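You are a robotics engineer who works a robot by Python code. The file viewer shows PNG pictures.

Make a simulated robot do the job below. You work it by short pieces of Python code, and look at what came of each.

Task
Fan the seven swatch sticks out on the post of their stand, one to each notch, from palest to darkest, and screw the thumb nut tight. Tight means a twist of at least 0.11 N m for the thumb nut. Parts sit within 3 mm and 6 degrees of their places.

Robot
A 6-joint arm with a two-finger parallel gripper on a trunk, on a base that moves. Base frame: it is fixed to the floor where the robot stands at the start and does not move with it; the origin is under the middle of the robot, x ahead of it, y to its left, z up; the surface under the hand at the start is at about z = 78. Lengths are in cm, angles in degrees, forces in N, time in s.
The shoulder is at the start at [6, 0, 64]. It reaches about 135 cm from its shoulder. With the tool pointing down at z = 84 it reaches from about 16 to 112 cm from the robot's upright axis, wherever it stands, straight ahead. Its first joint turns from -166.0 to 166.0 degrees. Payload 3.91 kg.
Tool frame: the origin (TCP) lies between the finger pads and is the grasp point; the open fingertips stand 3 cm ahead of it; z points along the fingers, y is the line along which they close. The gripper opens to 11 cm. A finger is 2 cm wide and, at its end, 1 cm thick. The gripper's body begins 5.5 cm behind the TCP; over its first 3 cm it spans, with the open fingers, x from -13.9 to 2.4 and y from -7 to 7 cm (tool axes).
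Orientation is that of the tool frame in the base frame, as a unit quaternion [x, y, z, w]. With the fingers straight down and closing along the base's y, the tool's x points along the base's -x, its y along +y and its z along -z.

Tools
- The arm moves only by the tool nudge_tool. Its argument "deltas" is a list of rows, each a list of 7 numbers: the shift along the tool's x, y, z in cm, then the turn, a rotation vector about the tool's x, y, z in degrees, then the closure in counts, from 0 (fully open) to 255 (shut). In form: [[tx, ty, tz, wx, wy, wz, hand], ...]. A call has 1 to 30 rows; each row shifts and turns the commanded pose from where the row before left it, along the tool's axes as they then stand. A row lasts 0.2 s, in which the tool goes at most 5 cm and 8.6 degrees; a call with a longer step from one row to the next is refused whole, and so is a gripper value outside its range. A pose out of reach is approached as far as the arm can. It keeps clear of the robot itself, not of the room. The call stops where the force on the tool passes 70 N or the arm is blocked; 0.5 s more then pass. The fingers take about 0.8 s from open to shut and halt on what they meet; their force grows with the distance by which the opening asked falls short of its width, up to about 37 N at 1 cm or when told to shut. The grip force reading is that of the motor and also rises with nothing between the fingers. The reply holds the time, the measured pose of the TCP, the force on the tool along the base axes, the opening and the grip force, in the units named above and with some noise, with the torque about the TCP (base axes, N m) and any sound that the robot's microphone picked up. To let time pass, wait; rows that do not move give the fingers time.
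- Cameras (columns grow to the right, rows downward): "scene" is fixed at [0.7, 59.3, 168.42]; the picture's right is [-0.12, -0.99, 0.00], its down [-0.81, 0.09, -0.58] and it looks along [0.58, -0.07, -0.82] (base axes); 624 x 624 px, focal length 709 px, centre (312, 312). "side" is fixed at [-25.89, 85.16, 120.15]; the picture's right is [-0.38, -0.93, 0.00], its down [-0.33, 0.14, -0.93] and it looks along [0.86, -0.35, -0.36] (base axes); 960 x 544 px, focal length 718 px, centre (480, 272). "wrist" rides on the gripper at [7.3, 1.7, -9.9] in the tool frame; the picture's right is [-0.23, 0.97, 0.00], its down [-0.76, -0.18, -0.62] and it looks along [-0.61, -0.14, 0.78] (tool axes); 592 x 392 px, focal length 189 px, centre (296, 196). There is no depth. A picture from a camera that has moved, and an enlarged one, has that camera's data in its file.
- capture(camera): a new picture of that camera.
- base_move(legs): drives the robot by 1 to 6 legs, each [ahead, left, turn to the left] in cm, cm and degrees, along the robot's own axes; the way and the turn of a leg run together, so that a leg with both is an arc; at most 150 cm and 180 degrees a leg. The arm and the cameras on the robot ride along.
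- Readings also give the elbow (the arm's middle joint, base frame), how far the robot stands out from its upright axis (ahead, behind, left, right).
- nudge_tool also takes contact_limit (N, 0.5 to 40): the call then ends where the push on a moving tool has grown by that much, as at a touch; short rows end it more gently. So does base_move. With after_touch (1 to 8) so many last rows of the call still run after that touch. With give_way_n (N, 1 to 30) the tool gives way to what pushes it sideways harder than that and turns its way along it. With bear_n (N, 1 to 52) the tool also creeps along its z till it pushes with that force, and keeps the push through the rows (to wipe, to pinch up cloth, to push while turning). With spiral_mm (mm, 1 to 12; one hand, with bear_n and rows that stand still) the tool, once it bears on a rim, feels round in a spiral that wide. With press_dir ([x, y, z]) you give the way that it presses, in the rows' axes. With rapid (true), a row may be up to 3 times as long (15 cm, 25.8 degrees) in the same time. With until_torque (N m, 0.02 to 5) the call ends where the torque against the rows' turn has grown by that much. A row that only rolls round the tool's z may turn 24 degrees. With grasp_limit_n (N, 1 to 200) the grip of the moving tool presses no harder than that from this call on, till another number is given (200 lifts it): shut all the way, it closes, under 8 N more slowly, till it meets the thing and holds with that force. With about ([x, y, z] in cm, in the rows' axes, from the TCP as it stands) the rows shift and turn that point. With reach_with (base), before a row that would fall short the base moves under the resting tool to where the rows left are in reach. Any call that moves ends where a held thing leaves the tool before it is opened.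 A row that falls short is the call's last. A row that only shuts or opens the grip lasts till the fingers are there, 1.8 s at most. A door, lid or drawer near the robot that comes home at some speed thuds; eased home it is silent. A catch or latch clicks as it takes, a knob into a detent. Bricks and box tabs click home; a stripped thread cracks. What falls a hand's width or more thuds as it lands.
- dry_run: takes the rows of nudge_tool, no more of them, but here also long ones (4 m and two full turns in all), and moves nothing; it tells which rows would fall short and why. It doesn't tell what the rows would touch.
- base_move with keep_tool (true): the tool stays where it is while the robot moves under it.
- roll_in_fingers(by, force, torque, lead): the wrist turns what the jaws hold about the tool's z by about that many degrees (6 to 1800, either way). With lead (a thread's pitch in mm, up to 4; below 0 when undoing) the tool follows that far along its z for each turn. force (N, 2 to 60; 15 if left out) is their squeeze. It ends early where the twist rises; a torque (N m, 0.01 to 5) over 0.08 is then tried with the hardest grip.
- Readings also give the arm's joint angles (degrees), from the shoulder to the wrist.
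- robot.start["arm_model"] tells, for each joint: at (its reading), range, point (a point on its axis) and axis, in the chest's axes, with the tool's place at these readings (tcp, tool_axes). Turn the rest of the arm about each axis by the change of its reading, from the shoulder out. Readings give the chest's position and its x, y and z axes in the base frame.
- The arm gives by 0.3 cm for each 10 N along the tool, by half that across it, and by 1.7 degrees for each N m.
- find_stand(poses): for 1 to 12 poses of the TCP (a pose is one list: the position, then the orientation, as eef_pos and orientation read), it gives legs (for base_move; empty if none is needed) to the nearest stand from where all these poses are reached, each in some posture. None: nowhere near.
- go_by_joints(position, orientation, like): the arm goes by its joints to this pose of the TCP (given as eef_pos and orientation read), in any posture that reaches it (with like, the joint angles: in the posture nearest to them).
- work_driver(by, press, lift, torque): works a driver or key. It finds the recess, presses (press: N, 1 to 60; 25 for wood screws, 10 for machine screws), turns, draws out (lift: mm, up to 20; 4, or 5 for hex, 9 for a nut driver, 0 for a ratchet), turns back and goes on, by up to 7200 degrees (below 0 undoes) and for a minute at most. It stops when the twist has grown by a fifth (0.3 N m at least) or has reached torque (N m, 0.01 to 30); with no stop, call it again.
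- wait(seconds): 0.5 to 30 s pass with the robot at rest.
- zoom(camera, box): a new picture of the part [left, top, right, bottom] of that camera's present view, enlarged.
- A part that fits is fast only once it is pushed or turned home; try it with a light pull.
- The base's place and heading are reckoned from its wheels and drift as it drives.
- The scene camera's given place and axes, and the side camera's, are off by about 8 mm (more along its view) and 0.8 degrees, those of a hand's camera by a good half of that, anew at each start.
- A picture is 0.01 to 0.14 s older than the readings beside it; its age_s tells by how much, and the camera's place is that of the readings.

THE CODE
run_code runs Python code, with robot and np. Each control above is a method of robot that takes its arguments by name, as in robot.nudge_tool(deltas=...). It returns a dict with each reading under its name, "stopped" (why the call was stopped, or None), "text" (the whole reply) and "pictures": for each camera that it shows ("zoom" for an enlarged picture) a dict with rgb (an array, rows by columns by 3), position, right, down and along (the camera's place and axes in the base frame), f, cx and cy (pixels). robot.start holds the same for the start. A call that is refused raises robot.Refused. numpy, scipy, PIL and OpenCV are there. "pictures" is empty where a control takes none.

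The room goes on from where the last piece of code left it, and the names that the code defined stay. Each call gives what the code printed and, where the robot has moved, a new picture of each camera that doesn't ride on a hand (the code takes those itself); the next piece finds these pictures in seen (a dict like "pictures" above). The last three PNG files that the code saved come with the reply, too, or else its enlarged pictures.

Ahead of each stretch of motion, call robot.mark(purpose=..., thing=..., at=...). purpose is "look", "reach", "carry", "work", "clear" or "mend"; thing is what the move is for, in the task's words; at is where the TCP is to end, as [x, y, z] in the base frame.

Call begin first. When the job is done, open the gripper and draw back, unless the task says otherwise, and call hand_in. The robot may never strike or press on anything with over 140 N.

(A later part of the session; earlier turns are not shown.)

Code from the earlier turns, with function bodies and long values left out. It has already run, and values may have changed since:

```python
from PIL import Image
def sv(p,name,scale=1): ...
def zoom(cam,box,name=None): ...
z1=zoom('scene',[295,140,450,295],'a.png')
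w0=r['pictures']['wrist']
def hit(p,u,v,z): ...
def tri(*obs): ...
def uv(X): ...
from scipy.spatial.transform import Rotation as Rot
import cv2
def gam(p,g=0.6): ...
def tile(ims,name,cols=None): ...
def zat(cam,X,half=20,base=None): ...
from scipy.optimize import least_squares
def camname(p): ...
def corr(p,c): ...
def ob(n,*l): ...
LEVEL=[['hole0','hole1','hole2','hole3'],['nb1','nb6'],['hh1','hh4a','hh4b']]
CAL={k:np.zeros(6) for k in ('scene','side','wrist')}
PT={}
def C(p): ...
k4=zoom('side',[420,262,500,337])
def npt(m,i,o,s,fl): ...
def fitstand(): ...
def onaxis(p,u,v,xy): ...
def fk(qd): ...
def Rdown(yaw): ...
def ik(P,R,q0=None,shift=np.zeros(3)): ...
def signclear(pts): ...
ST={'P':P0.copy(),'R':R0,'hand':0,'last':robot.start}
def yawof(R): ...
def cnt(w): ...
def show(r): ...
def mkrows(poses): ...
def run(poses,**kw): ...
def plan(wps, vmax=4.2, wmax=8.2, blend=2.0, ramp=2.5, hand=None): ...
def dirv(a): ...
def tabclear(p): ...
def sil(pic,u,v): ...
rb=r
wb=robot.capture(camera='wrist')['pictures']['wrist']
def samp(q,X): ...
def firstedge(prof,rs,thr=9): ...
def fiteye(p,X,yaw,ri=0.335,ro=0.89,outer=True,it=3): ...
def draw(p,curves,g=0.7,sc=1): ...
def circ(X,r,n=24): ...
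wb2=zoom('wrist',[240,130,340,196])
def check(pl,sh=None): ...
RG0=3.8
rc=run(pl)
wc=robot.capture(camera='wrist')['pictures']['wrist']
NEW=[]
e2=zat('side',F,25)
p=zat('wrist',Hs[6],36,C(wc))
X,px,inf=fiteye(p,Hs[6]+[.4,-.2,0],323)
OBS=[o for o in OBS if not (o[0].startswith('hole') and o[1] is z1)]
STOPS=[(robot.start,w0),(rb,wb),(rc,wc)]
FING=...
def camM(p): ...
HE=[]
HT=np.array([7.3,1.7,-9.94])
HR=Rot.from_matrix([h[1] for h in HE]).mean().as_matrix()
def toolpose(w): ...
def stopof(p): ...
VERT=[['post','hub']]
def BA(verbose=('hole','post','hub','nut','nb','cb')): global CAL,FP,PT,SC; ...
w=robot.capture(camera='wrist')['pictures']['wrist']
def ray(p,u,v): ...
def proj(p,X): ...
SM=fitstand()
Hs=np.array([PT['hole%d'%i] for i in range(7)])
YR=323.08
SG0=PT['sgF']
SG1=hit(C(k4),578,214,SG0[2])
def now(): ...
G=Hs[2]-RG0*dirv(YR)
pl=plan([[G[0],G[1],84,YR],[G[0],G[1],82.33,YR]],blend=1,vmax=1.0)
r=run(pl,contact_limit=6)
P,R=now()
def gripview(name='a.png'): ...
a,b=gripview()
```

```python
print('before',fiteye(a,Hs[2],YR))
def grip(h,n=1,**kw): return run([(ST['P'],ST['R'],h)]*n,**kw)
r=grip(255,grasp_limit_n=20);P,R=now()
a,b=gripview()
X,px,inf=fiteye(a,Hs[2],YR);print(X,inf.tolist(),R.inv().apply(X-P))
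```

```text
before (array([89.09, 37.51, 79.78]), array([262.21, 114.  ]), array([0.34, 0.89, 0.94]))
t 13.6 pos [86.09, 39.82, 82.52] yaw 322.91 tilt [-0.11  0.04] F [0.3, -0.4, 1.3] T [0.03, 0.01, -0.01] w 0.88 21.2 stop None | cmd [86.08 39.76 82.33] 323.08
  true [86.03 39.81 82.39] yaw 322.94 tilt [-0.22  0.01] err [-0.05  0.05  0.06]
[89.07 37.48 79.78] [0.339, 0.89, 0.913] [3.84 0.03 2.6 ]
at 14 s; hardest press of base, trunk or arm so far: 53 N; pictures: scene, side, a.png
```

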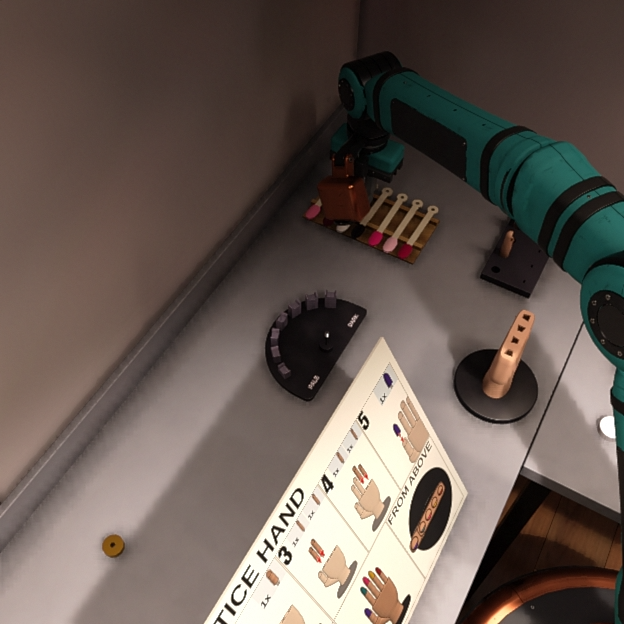

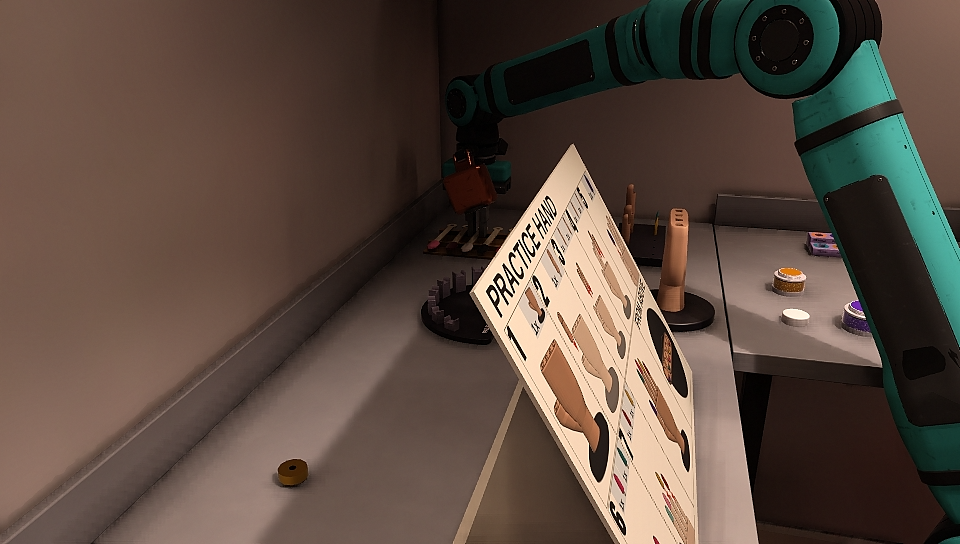

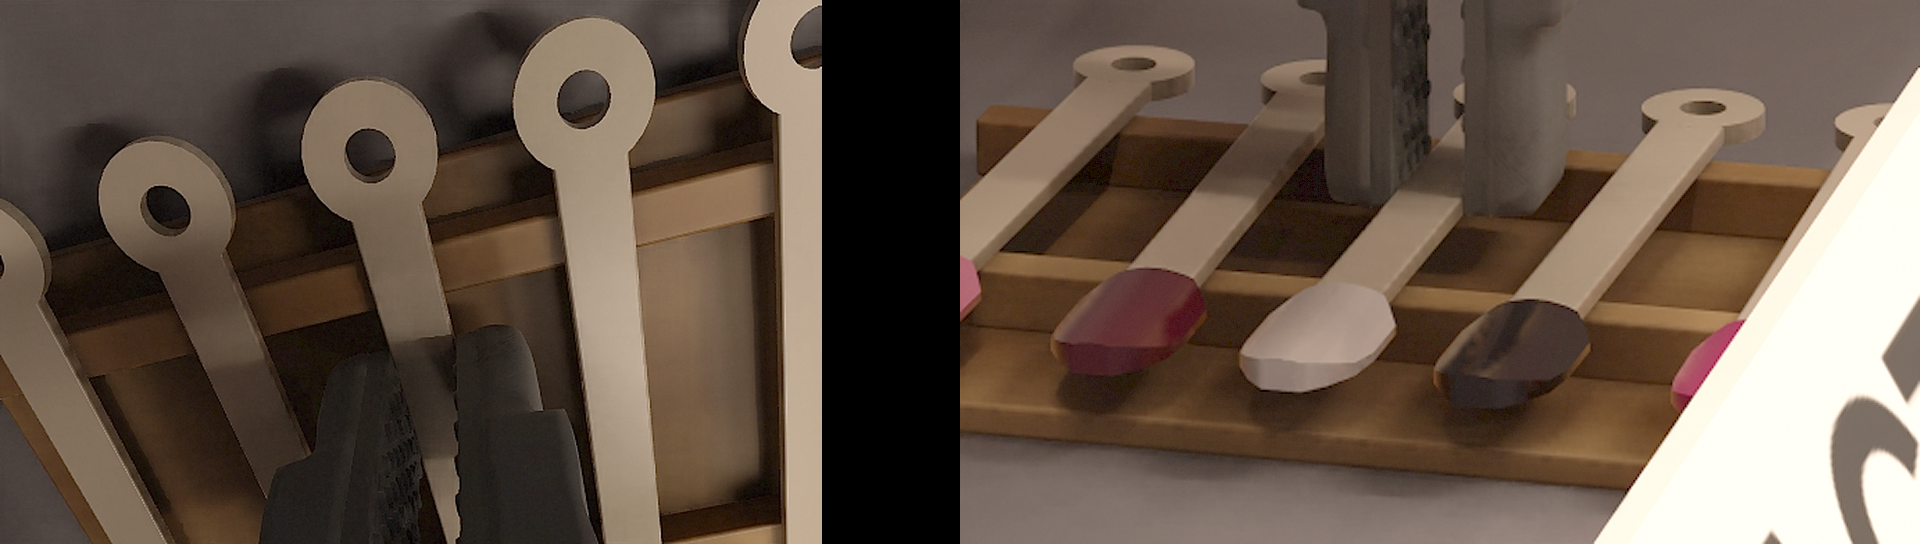

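```python
HL=R.inv().apply(X-P)
POST=PT['post'].copy()
def nyaw(i): return SM[3]+i*SM[4]+180
y=nyaw(0);Tg=POST+[0,0,0.85]-Rdown(y).apply(HL);P1=ST['P']
pl=plan([[P1[0],P1[1],87.5,YR],[*((P1+Tg)/2)[:2],91,(YR+y)/2],[Tg[0]+1,Tg[1]-.5,89,y],[*Tg,y]],blend=4,vmax=3.5,ramp=3)
check(pl)
robot.mark(purpose='carry',thing='palest (white) swatch stick',at=[float(Tg[0]),float(Tg[1]),82.95])
r=run(pl);P,R=now()
def postview(name='a.png'):
    P,R=toolpose(ST['w']);Xh=P+R.apply(HL)
    a=zat('wrist',Xh,30,C(ST['w']));X,px,inf=fiteye(a,Xh,yawof(R))
    print('hole',X,'local',R.inv().apply(X-P),inf.tolist())
    b=zat('wrist',Xh,11,C(ST['w']));c=zat('scene',POST,30)
    tile([gam(ST['w'],.6),draw(b,[(circ(X,inf[0]),'lime'),(circ(POST,.2),'red')]),Image.fromarray(gam(c,.6)).resize((392,392))],name)
    return X,a,b,c
X,a,b,c=postview()
```

```text
rows 15 clear: upper-tabR,upper-tabL,forearm-sign,tool-sign,hand-wall,wrist-wall,hand-sign [ 8.9  19.3   8.5  15.2  11.63 13.14  9.92]
t 17.5 pos [55.63, 53.31, 86.44] yaw 300.10 tilt [0.11 0.2 ] F [-0.3, 0.0, 0.4] T [0.01, -0.01, -0.02] w 0.88 21.7 stop None | cmd [55.45 53.28 86.5 ] 299.98
  true [55.48 53.25 86.5 ] yaw 300.23 tilt [0.08 0.12] err [ 0.03 -0.02  0.  ]
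hole [57.39 49.93 83.9 ] local [3.84 0.02 2.6 ] [0.338, 0.89, 0.906]
at 18 s; hardest press of base, trunk or arm so far: 53 N; pictures: scene, side, a.png
```

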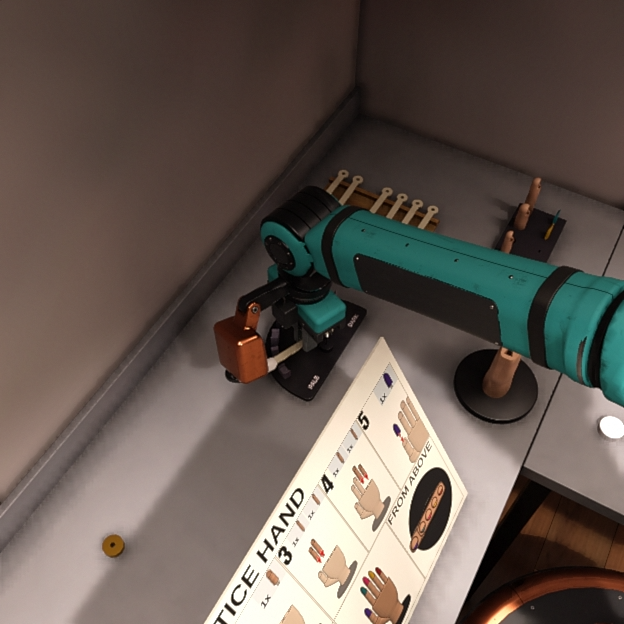

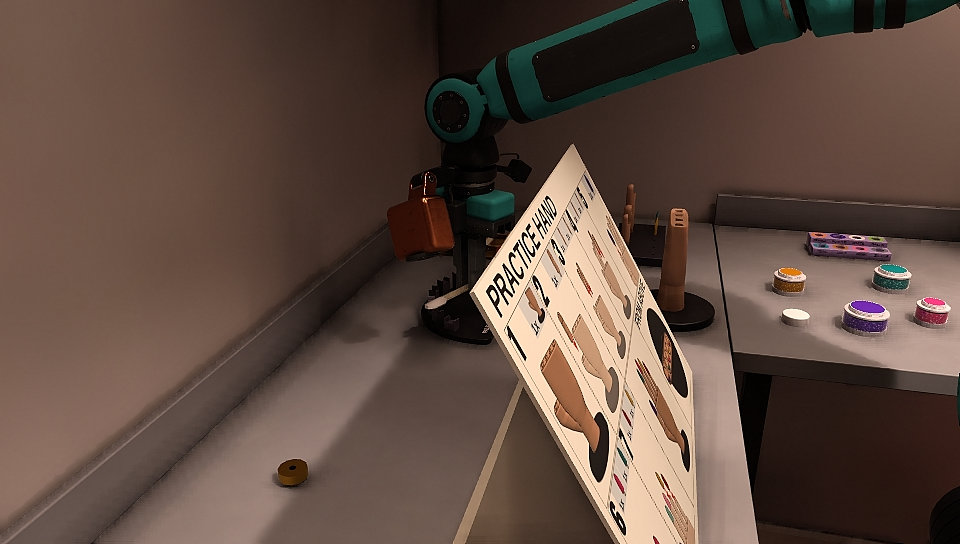

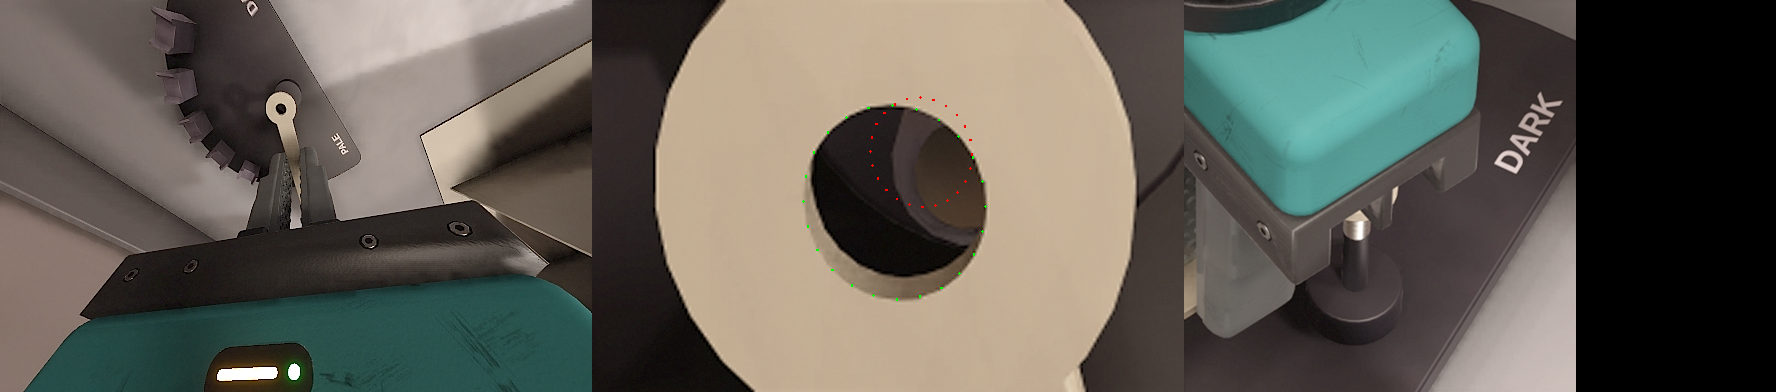

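```python
rd,wd,bd,Xd=r,ST['w'],b,X
def fitpost(p,Xh,X0,rs=(0.195,0.30),span=.3):
    q=C(p);img=p['rgb'].astype(float)**.6
    img=cv2.GaussianBlur(img,(0,0),1.5);qq=dict(q);qq['rgb']=img
    ring=np.array([dirv(a) for a in np.arange(0,360,5)]);best=np.array(X0,float)
    for sp,st in ((span,.015),(.02,.003)):
        g=np.arange(-sp,sp+1e-6,st);cand=best+np.stack(np.meshgrid(g,g,[0]),-1).reshape(-1,3);sc=0
        for r_,dz in zip(rs,(0,-.11)):
            Pm=cand[:,None]+ring[None]*r_+[0,0,dz];vis=np.ones(Pm.shape[:2],bool)
            if Xh is not None:
              for zz in (Xh[2],Xh[2]-.3):
                Q=q['position']+(Pm-q['position'])*((zz-q['position'][2])/(Pm[...,2:]-q['position'][2]));vis&=np.linalg.norm((Q-Xh)[...,:2],axis=-1)<.305
            d=np.linalg.norm(samp(qq,Pm+ring*.012)-samp(qq,Pm-ring*.012),axis=-1)
            sc=sc+np.nansum(np.minimum(d,4)*vis,1)
        best=cand[np.argmax(sc)]
    return best,proj(q,best),sc.max()
Xp,pp,s=fitpost(b,X,POST);print(Xp,pp,s,Xp-POST)
n1=zoom('wrist',[130,0,400,190])
corners=np.array([npt(SM,i,o,s_,fl) for i in range(7) for o in (0,1) for s_ in (1,-1) for fl in (0,1)])
draw(b,[(circ(Xp,.195),'red'),(circ(Xp-[0,0,.11],.3),'cyan')],.5,2).save('a.png')
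draw(n1,[(corners,'lime'),(circ(PT['hub'],1.04),'red')],.5,3).save('b.png')
```

```text
[57.16 49.97 83.05] [372.32 174.32] 162.71001012346295 [-0.18  0.03  0.  ]
at 18 s; hardest press of base, trunk or arm so far: 53 N; pictures: a.png, b.png
```

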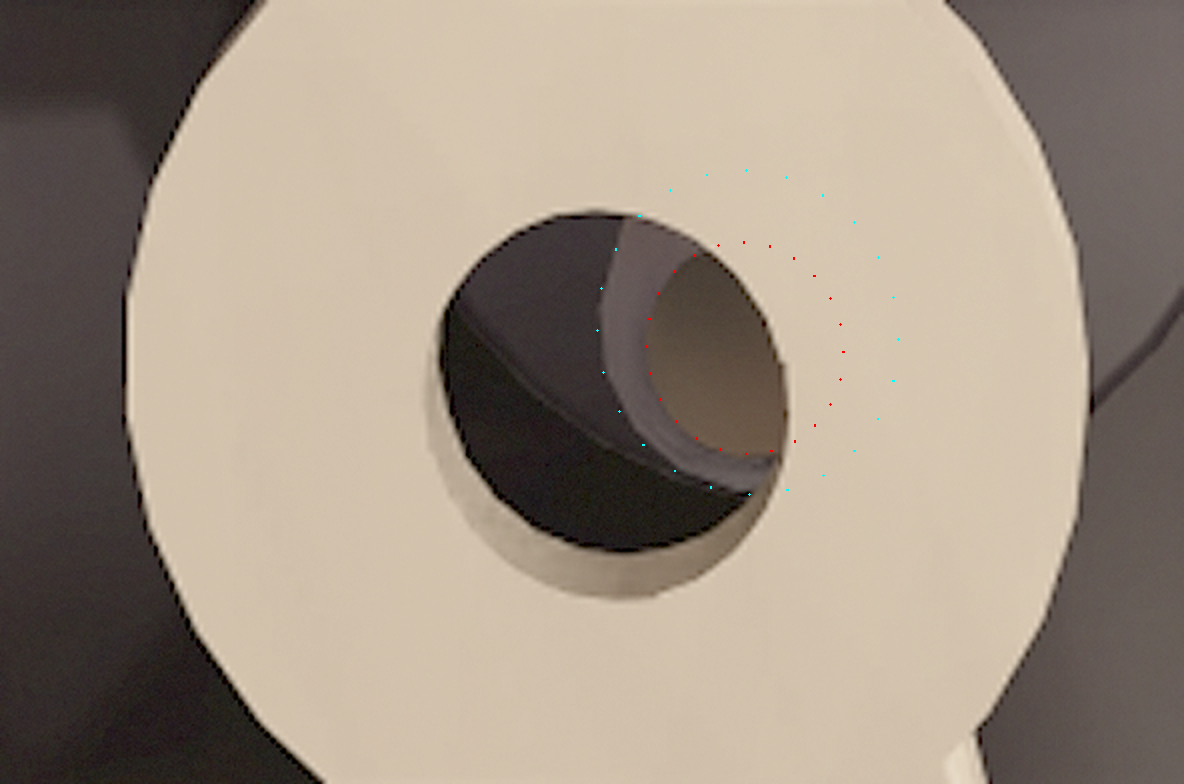

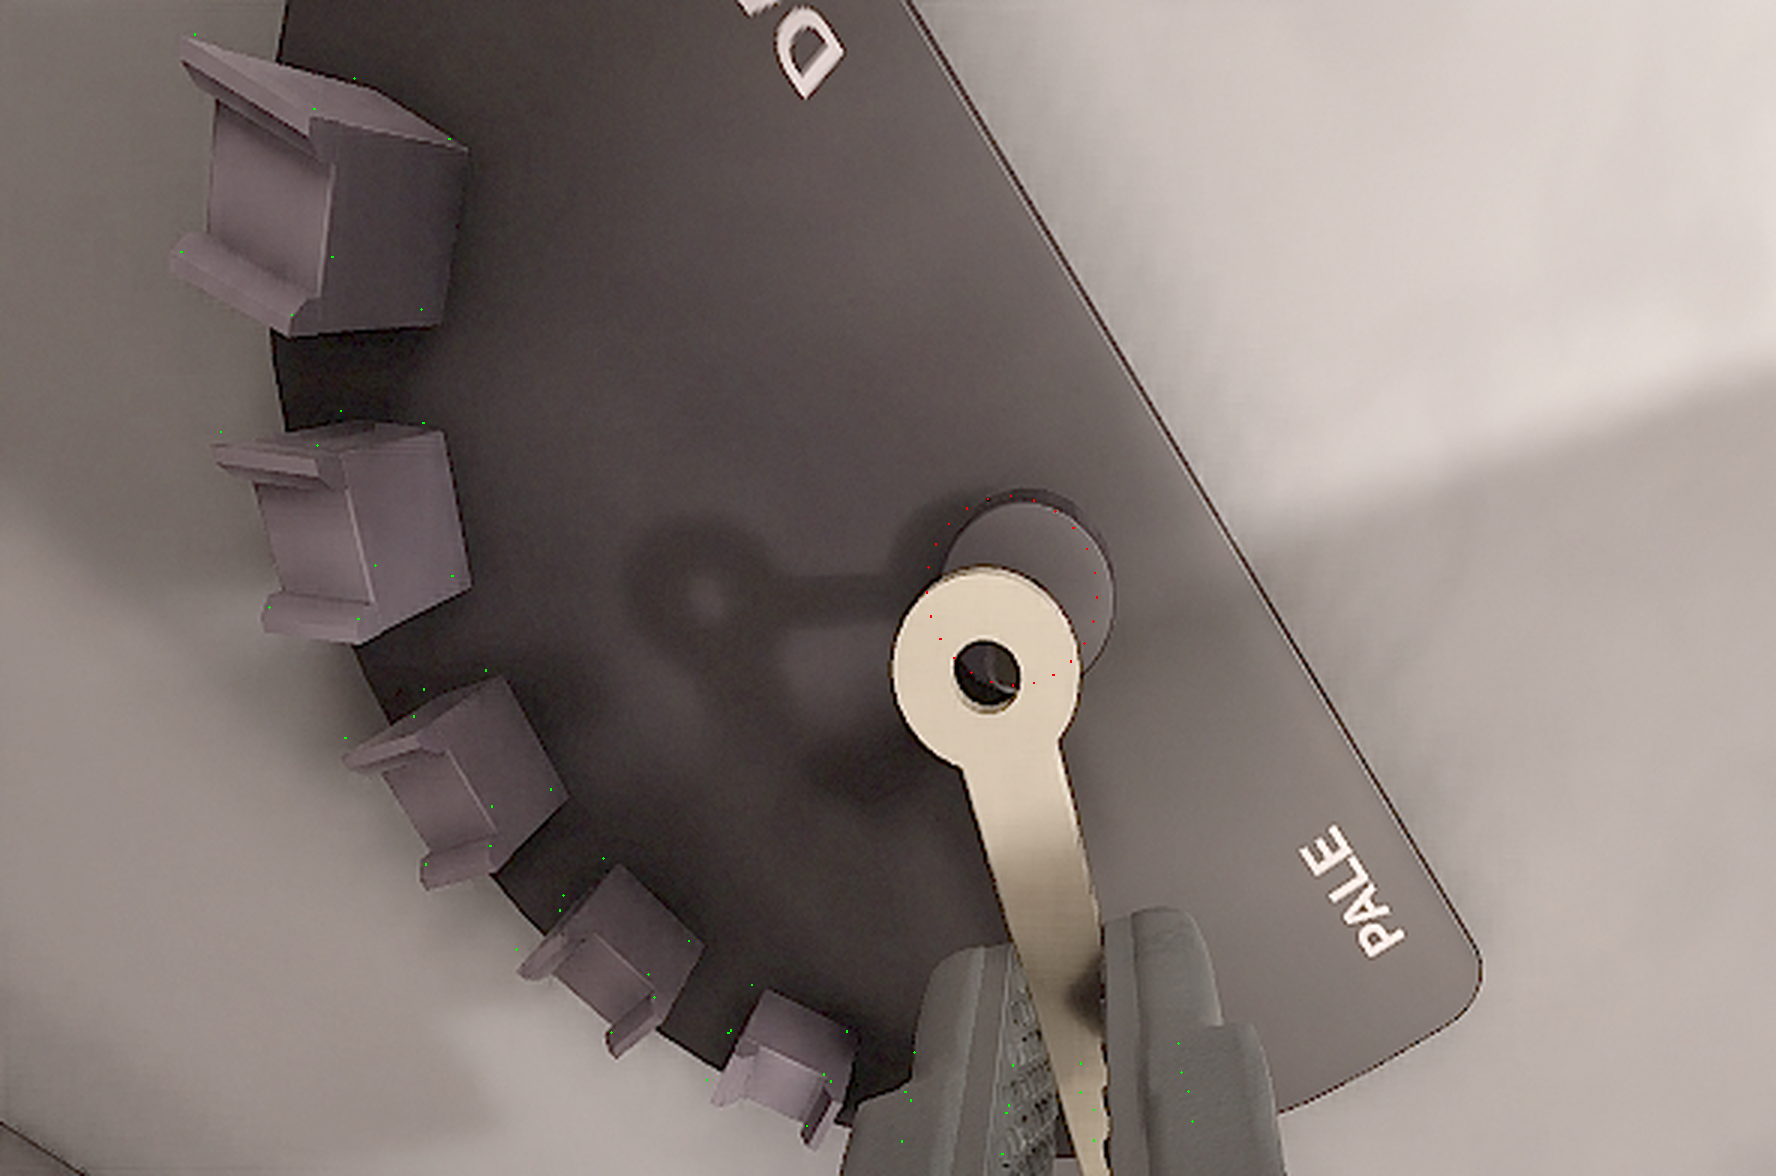

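```python
NW=[(6,-1,468,150),(6,1,440,325),(5,-1,442,432),(5,1,471,587),(4,-1,503,678),(4,1,567,797),(3,-1,619,865),(3,1,704,946),(2,-1,767,989)]
q=C(n1)
s=least_squares(lambda m:np.concatenate([proj(q,npt(np.r_[m,SM[4:]],i,0,s_,0))-[(u-1)/3,(v-1)/3] for i,s_,u,v in NW]),SM[:4]);print(s.x,s.fun.std(),SM[:4])
POST=Xp.copy()
def nudge(d,dyaw=0,n=2,**kw):
    P,y=ST['P'],yawof(ST['R'])
    return run([(P+np.array(d)*k/n,Rdown(y+dyaw*k/n),ST['hand']) for k in range(1,n+1)],**kw)
def measure(name='a.png'):
    P,R=now();Xh=P+R.apply(HL)
    a=zat('wrist',Xh,30,C(ST['w']));X,px,inf=fiteye(a,Xh,yawof(R))
    b=zat('wrist',Xh,11,C(ST['w']));c=zat('scene',PT['post'],30)
    Xp,pp,s=fitpost(b,X,POST)
    print('hole',X,'local',R.inv().apply(X-P),inf.tolist(),'post',Xp,round(s),'diff',np.round(Xp-X,3).tolist())
    tile([gam(ST['w'],.6),draw(b,[(circ(X,inf[0]),'lime'),(circ(Xp,.195),'red')]),Image.fromarray(gam(c,.6)).resize((392,392))],name)
    return X,Xp
d=Xp-X;r=nudge([d[0],d[1],-0.35]);X,Xp=measure()
```

```text
[ 57.17  49.99  79.06 120.34] 0.41528915108978964 [ 57.36  49.98  79.09 119.98]
t 18.4 pos [55.3, 53.37, 86.05] yaw 300.10 tilt [0.11 0.2 ] F [-0.2, -0.1, -0.3] T [-0.01, -0.02, -0.01] w 0.88 21.1 stop None | cmd [55.22 53.31 86.15] 299.98
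  true [55.16 53.21 85.94] yaw 300.14 tilt [0.03 0.17] err [-0.06 -0.11 -0.21]
hole [57.07 49.89 83.33] local [3.84 0.02 2.6 ] [0.338, 0.889, 0.913] post [57.02 49.79 83.05] 272 diff [-0.055, -0.099, -0.28]
at 18 s; hardest press of base, trunk or arm so far: 53 N; pictures: scene, side, a.png
```

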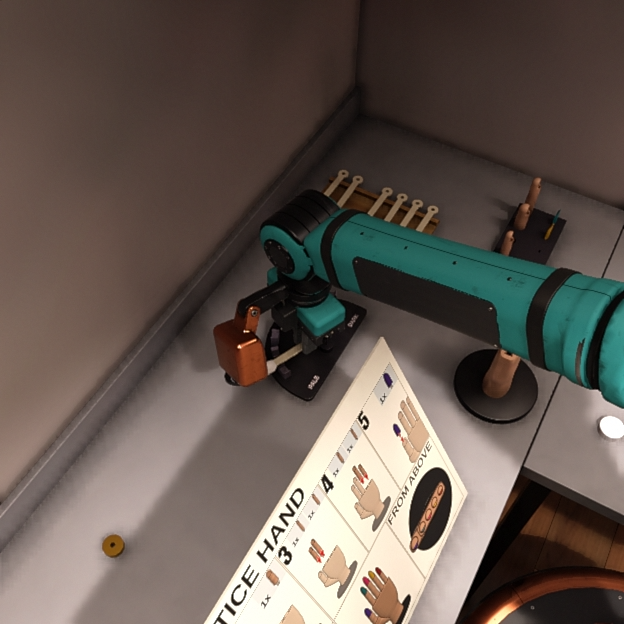

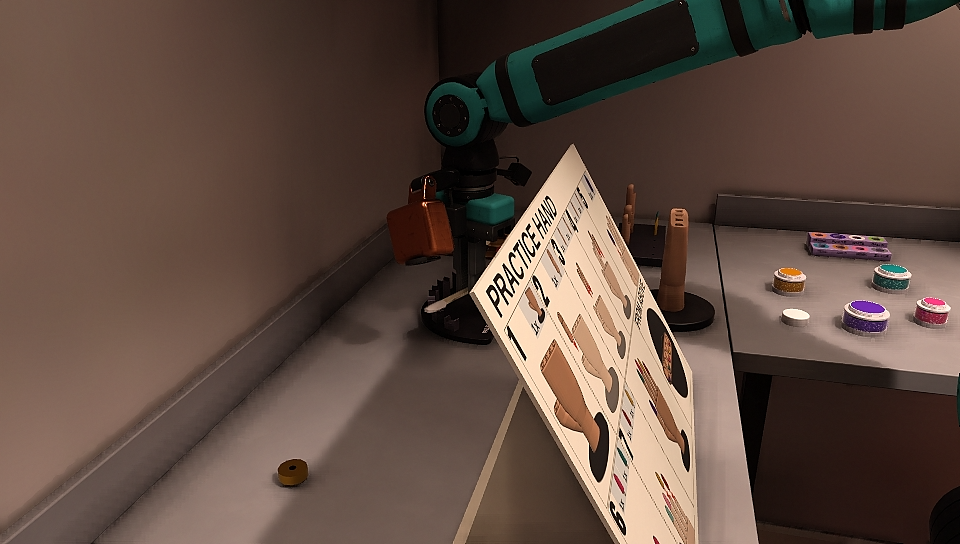

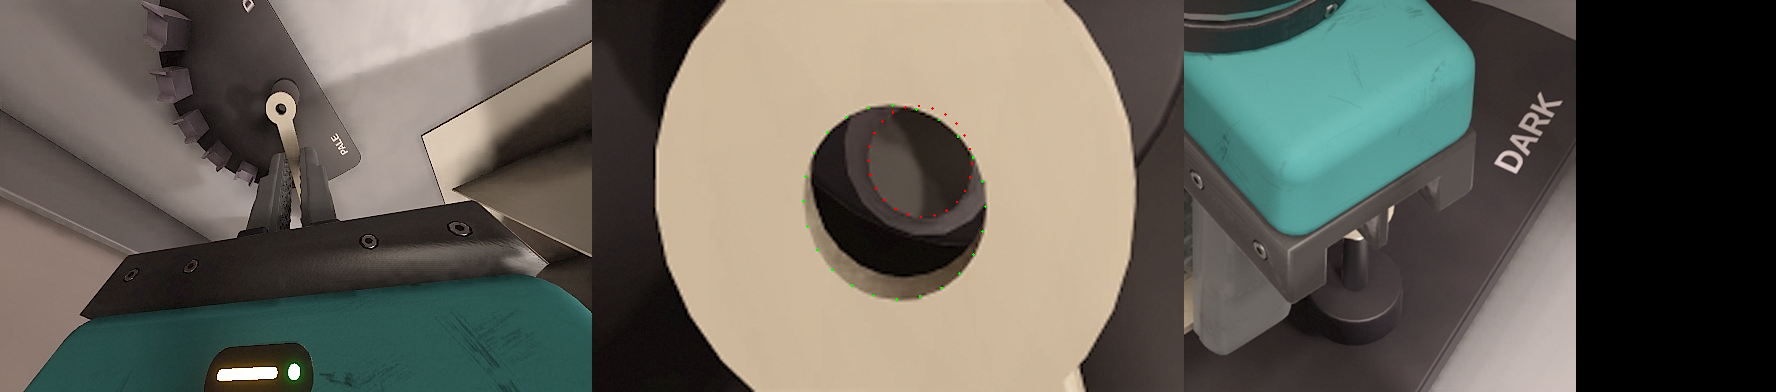

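```python
n2=zoom('wrist',[130,0,400,190]);print(n2['position'],ST['w']['position'],n2['age_s'],ST['w']['age_s'])
ga=cv2.cvtColor(gam(n1,.5),cv2.COLOR_RGB2GRAY);gb=cv2.cvtColor(gam(n2,.5),cv2.COLOR_RGB2GRAY)
SM2=np.r_[57.17,49.99,79.06,120.34,SM[4:]]
pa=np.float32([[(u-1)/3,(v-1)/3] for i,s_,u,v in NW]+[[1325/3,850/3],[1375/3,935/3],[808/3,60/3]])
XX=np.array([hit(C(n1),u,v,79.06) for u,v in pa])
pb,st,er=cv2.calcOpticalFlowPyrLK(ga,gb,pa,None,winSize=(15,15),maxLevel=2);print((pb-pa).T)
q=C(n2)
s=least_squares(lambda m:(proj(q,XX-m)-pb).ravel(),[0,0,0],loss='soft_l1',f_scale=.3);print(s.x,s.fun.std(),toolpose(n2)[0]+s.x,ST['P'])
q=C(n1)
s=least_squares(lambda m:(proj(q,XX-m)-pb).ravel(),[0,0,0],loss='soft_l1',f_scale=.3);print('motion',s.x,s.fun.std(),d)
```

```text
[57.35 46.01 95.86] [57.35 46.01 95.86] 0.024 0.024
[[-12.4  -11.7  -10.43  -9.46  -8.47  -7.81  -7.35  -6.21  -5.61  -1.41  -1.04  -1.81]
 [ -7.73  -5.58  -3.29  -2.08  -0.66  -0.04   0.65   1.14   1.49   0.41   0.97  14.77]]
[0.14 0.14 0.15] 4.857163196329721 [55.3  53.35 86.09] [55.22 53.31 86.15]
motion [-0.18  0.09 -0.42] 4.817927845737937 [-0.23  0.04 -0.85]
at 18 s; hardest press of base, trunk or arm so far: 53 N; pictures: 092_zoom.png
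```

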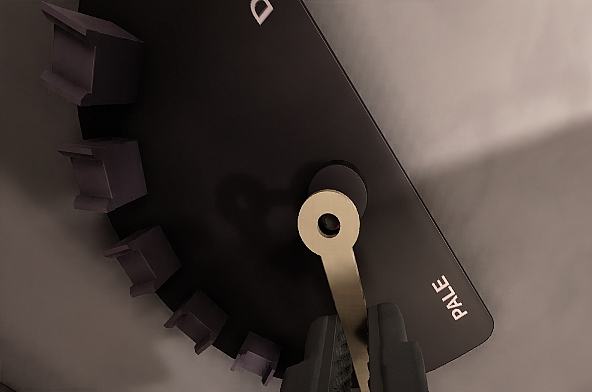

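```python
def slide(d,zend,lim=4,dyaw=0):
    P=ST['P']+[d[0],d[1],0];R=Rdown(yawof(ST['R'])+dyaw);z0=P[2]
    zs=list(z0-np.array([0.03,0.15,0.3,0.45,0.6,0.8]))
    if zs[-1]-zend>0.8: zs+=list(np.linspace(zs[-1],zend+0.45,int(np.ceil((zs[-1]-zend-.45)/0.4))+1)[1:])+[zend+.25,zend+.1,zend]
    else: zs+=list(np.linspace(zs[-1],zend,int(np.ceil((zs[-1]-zend)/0.18))+1)[1:])
    pl=[(np.array([P[0],P[1],z]),R,ST['hand']) for z in zs];check(pl[-1:])
    return run(pl,contact_limit=lim)
r=slide([-0.05,-0.05],83.02);P,R=now()
def seatview(i,name='a.png'):
    P,R=toolpose(ST['w']);a=zat('wrist',P+R.apply([2.5,0,2.6]),60,C(ST['w']))
    Xn=np.array([*SM[:2],SM[2]+SM[8]+i*SM[9]])+7.2*dirv(SM[3]+i*SM[4])
    b=zat('side',Xn,26);c=zat('scene',Xn,42)
    tile([gam(a,.6),Image.fromarray(gam(b,.5)).resize((692,392),Image.LANCZOS),Image.fromarray(gam(c,.6)).resize((392,392),Image.LANCZOS)],name);return a,b,c
_=seatview(0)
```

```text
rows 1 clear: upper-tabR,upper-tabL,forearm-sign,tool-sign,hand-wall,wrist-wall,hand-sign [13.4  25.2   6.3  15.   13.61 20.89 11.9 ]
t 21.6 pos [55.29, 53.22, 83.05] yaw 300.10 tilt [0.11 0.2 ] F [0.8, 0.2, 0.6] T [-0.02, -0.01, 0.01] w 0.88 21.8 stop None | cmd [55.17 53.26 83.02] 299.98
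  true [55.23 53.18 82.95] yaw 300.19 tilt [0.07 0.31] err [ 0.06 -0.08 -0.07]
at 22 s; hardest press of base, trunk or arm so far: 53 N; pictures: scene, side
```

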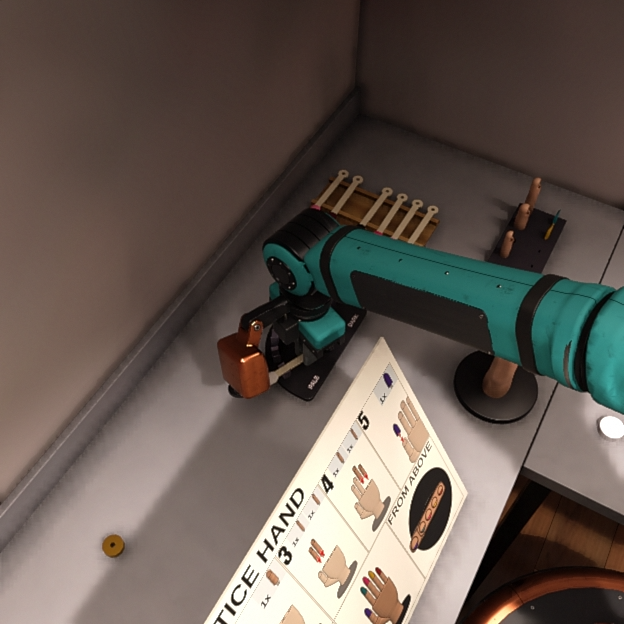

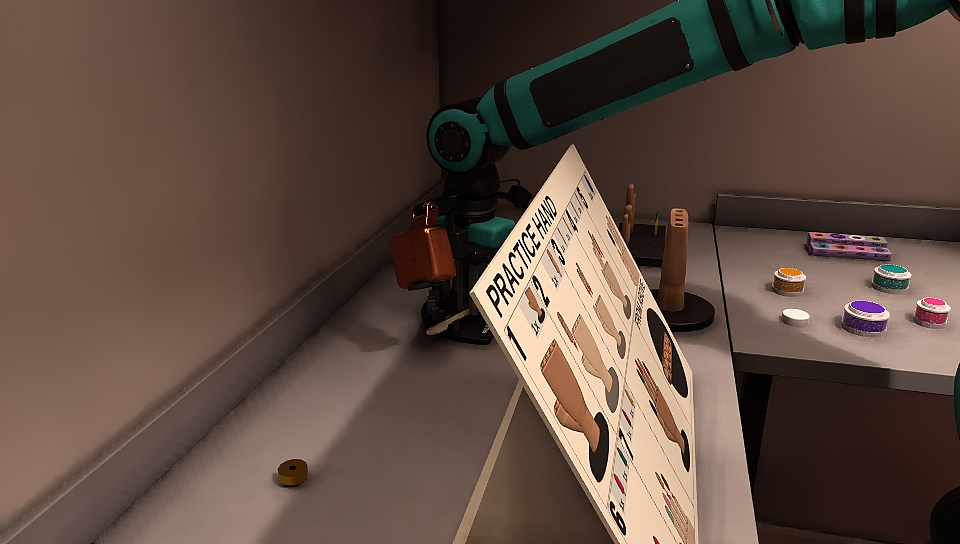

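View /workdir/runs/start0/a.png

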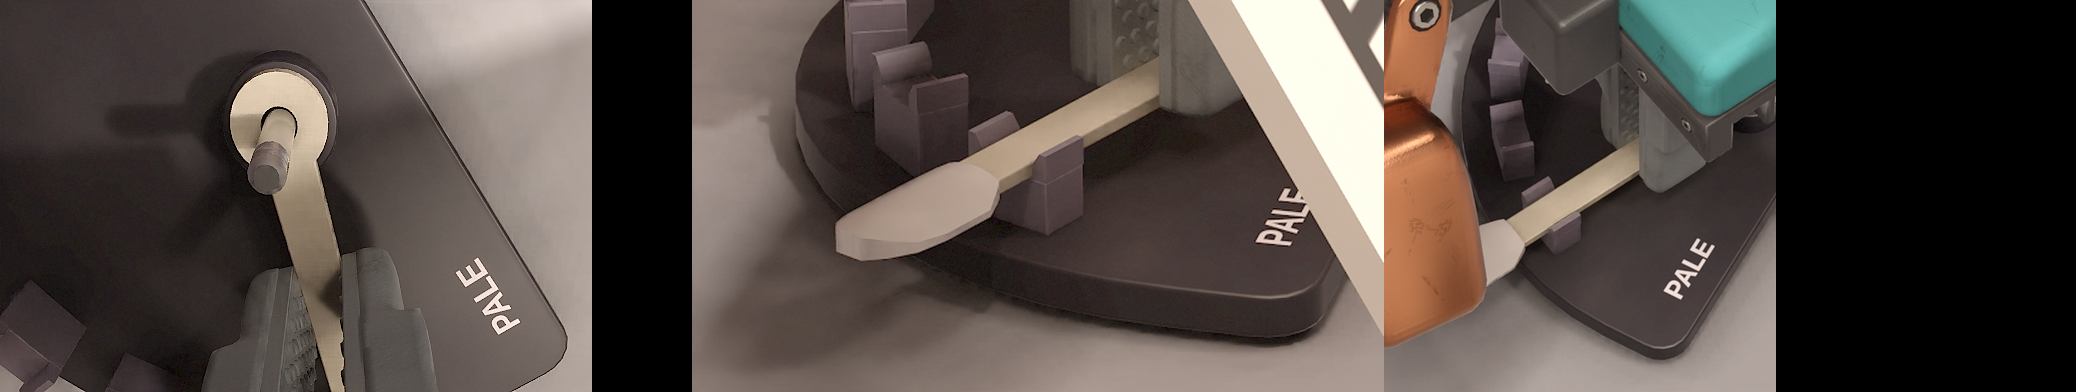

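```python
def tile(ims,name,cols=None):
    ims=[Image.fromarray(i) if isinstance(i,np.ndarray) else i for i in ims]
    cols=cols or len(ims);rows=[ims[k:k+cols] for k in range(0,len(ims),cols)]
    o=Image.new('RGB',(max(sum(i.width for i in r) for r in rows),sum(max(i.height for i in r) for r in rows)));y=0
    for r in rows:
        x=0
        for i in r:o.paste(i,(x,y));x+=i.width
        y+=max(i.height for i in r)
    o.save(name)
NAMES=['palest (white) swatch stick','light pink swatch stick','pink swatch stick','magenta swatch stick','red swatch stick','dark red swatch stick','darkest (black) swatch stick']
ORDER=[2,5,0,4,6,1,3];OPEN=cnt(1.8)
def release(k,dz=0.1):
    P=ST['P']-[0,0,dz]
    robot.mark(purpose='clear',thing=NAMES[k],at=[float(x) for x in P])
    return run([(P,ST['R'],ST['hand']),(P,ST['R'],OPEN)] if dz else [(P,ST['R'],OPEN)])
def reach(k,rg,zg=82.34):
    G=Hs[ORDER[k]]-rg*dirv(YR);P1=ST['P'];y=yawof(ST['R'])
    pl=plan([[P1[0],P1[1],89,y],[*((P1+G)/2)[:2],91.5,(YR+y)/2],[G[0]-.5,G[1],87.5,YR],[G[0],G[1],83.5,YR]],blend=3.5,vmax=3.8,ramp=3)
    check(pl)
    robot.mark(purpose='reach',thing=NAMES[k],at=[float(G[0]),float(G[1]),zg])
    r=run(pl)
    if r['stopped']: return None
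    return look(k,rg)
def look(k,rg):
    P,R=now();H=Hs[ORDER[k]];a=zat('wrist',H,30,C(ST['w']));X,px,inf=fiteye(a,H,YR)
    o=C(a)['position'];X=o+(X-o)*0.8937/inf[1];L=R.inv().apply(X-P);print('local',L,inf.tolist())
    return L
def down(k,rg,L,zl=2.67):
    d=ST['R'].apply(L-[rg,0.02,zl]);P=ST['P'];print('d',d);assert np.abs(d[:2]).max()<.5 and -1.5<d[2]<-.7
    pl=[(P+d*[a,a,b],ST['R'],OPEN) for a,b in ((.7,.2),(1,.55),(1,.85),(1,1))];check(pl[-1:])
    r=run(pl,contact_limit=5);L=look(k,rg);gripview();return L
r=release(0)
L=reach(1,4.8)
sv({'rgb':gam(zoom('scene',[235,260,385,410]),.7)},'b.png');_=gripview()
```

```text
t 22.3 pos [55.39, 53.3, 82.81] yaw 300.10 tilt [0.16 0.04] F [-0.8, 0.3, 0.7] T [0.0, 0.01, 0.02] w 1.79 0.2 stop None | cmd [55.17 53.26 82.92] 299.98
rows 14 clear: upper-tabR,upper-tabL,forearm-sign,tool-sign,hand-wall,wrist-wall,hand-sign [10.1  22.4   6.6  15.   13.61 20.89  8.84]
t 25.5 pos [80.16, 33.47, 83.44] yaw 323.17 tilt [-0.14 -0.07] F [-0.4, 0.3, 0.5] T [-0.01, -0.02, -0.05] w 1.79 0.0 stop None | cmd [80.08 33.44 83.5 ] 323.08
  true [80.21 33.4  83.48] yaw 323.29 tilt [-0.21 -0.03] err [ 0.13 -0.04 -0.02]
local [4.81 0.11 3.7 ] [0.34, 0.893, 0.961]
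at 26 s; hardest press of base, trunk or arm so far: 53 N; pictures: scene, side, b.png, a.png
```

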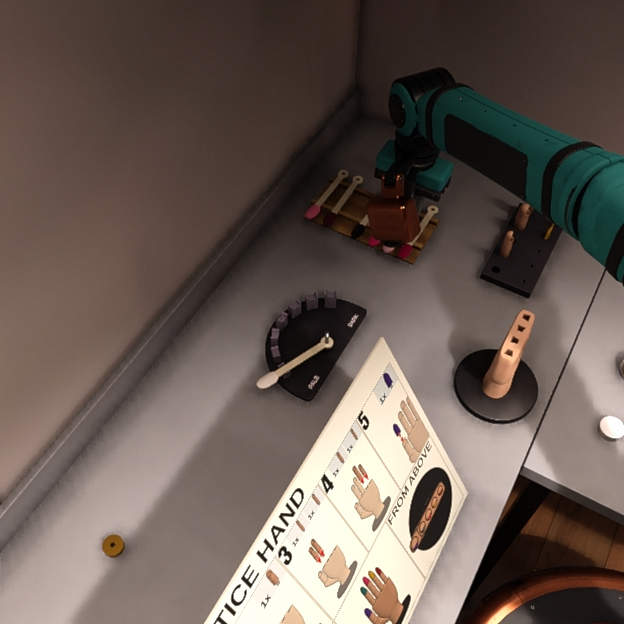

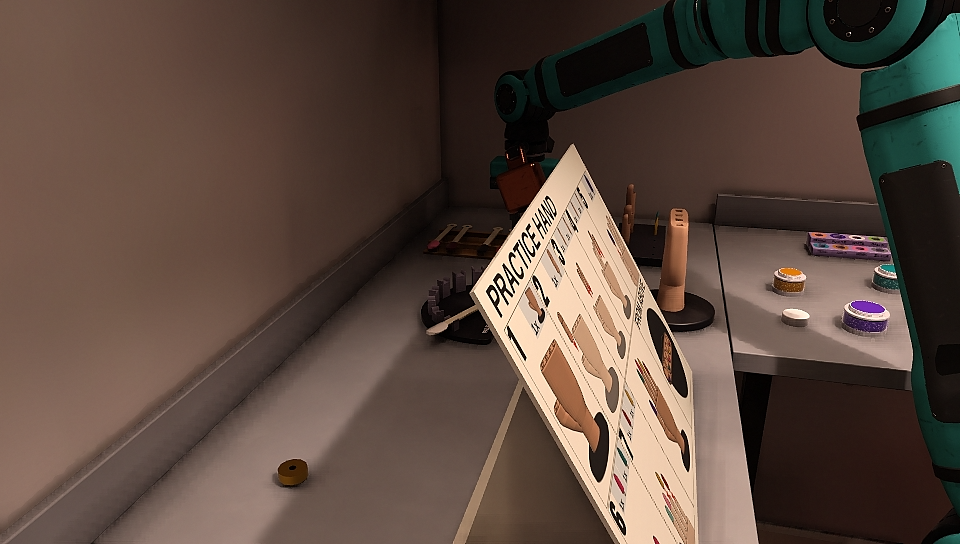

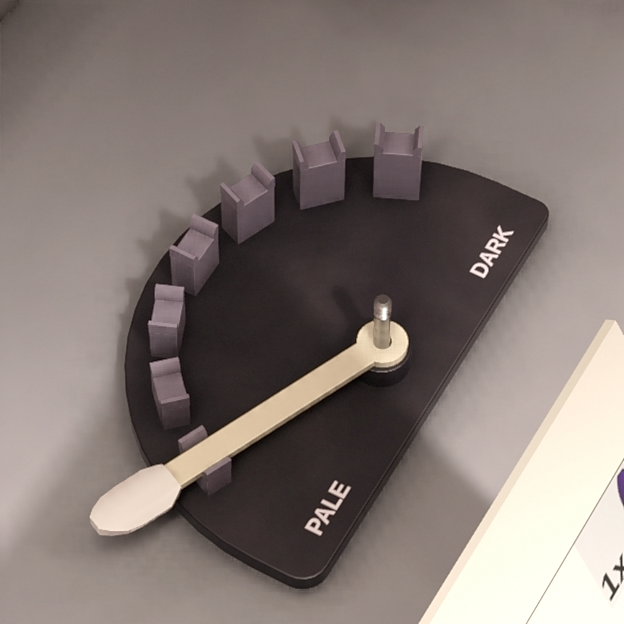

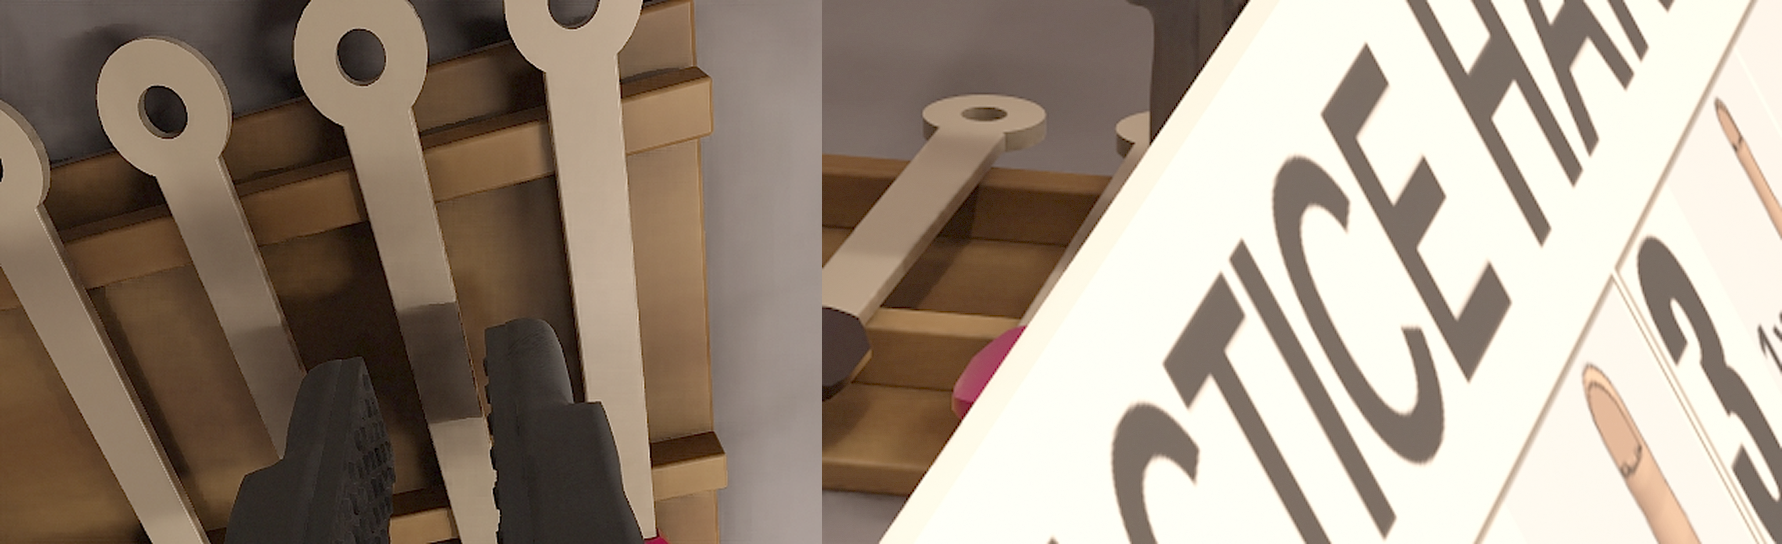

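```python
def gripview(name='a.png'):
    P,R=toolpose(ST['w'])
    a=zoom('wrist',[190,55,390,205]);b=zat('side',P-[0,0,3],22)
    tile([Image.fromarray(gam(a,.6)).resize((822,544),Image.LANCZOS),gam(b,.5)],name);return a,b
L=down(1,4.8,L,2.64)
if abs(L[1])<.2 and 2.53<L[2]<2.74:
    r=grip(255);HL=look(1,4.8);_=gripview()
```

```text
d [-0.05 -0.08 -1.06]
rows 1 clear: upper-tabR,upper-tabL,forearm-sign,tool-sign,hand-wall,wrist-wall,hand-sign [10.   22.3  25.6  40.4  20.38 21.89 25.25]
t 26.8 pos [80.19, 33.33, 82.39] yaw 323.17 tilt [-0.14 -0.07] F [0.5, 0.0, -0.5] T [0.01, -0.02, 0.0] w 1.79 0.0 stop None | cmd [80.03 33.36 82.44] 323.08
  true [80.24 33.27 82.26] yaw 323.19 tilt [-0.23 -0.01] err [ 0.21 -0.09 -0.18]
local [4.65 0.04 2.57] [0.337, 0.886, 0.961]
t 27.6 pos [80.17, 33.35, 82.3] yaw 323.17 tilt [ 0.18 -0.18] F [-0.1, 1.0, 0.2] T [0.01, -0.01, 0.0] w 0.88 20.3 stop None | cmd [80.03 33.36 82.44] 323.08
  true [80.1  33.22 82.25] yaw 323.26 tilt [ 0.06 -0.03] err [ 0.06 -0.14 -0.18]
local [ 4.66 -0.    2.58] [0.337, 0.886, 0.953]
at 28 s; hardest press of base, trunk or arm so far: 53 N; pictures: scene, side, a.png
```

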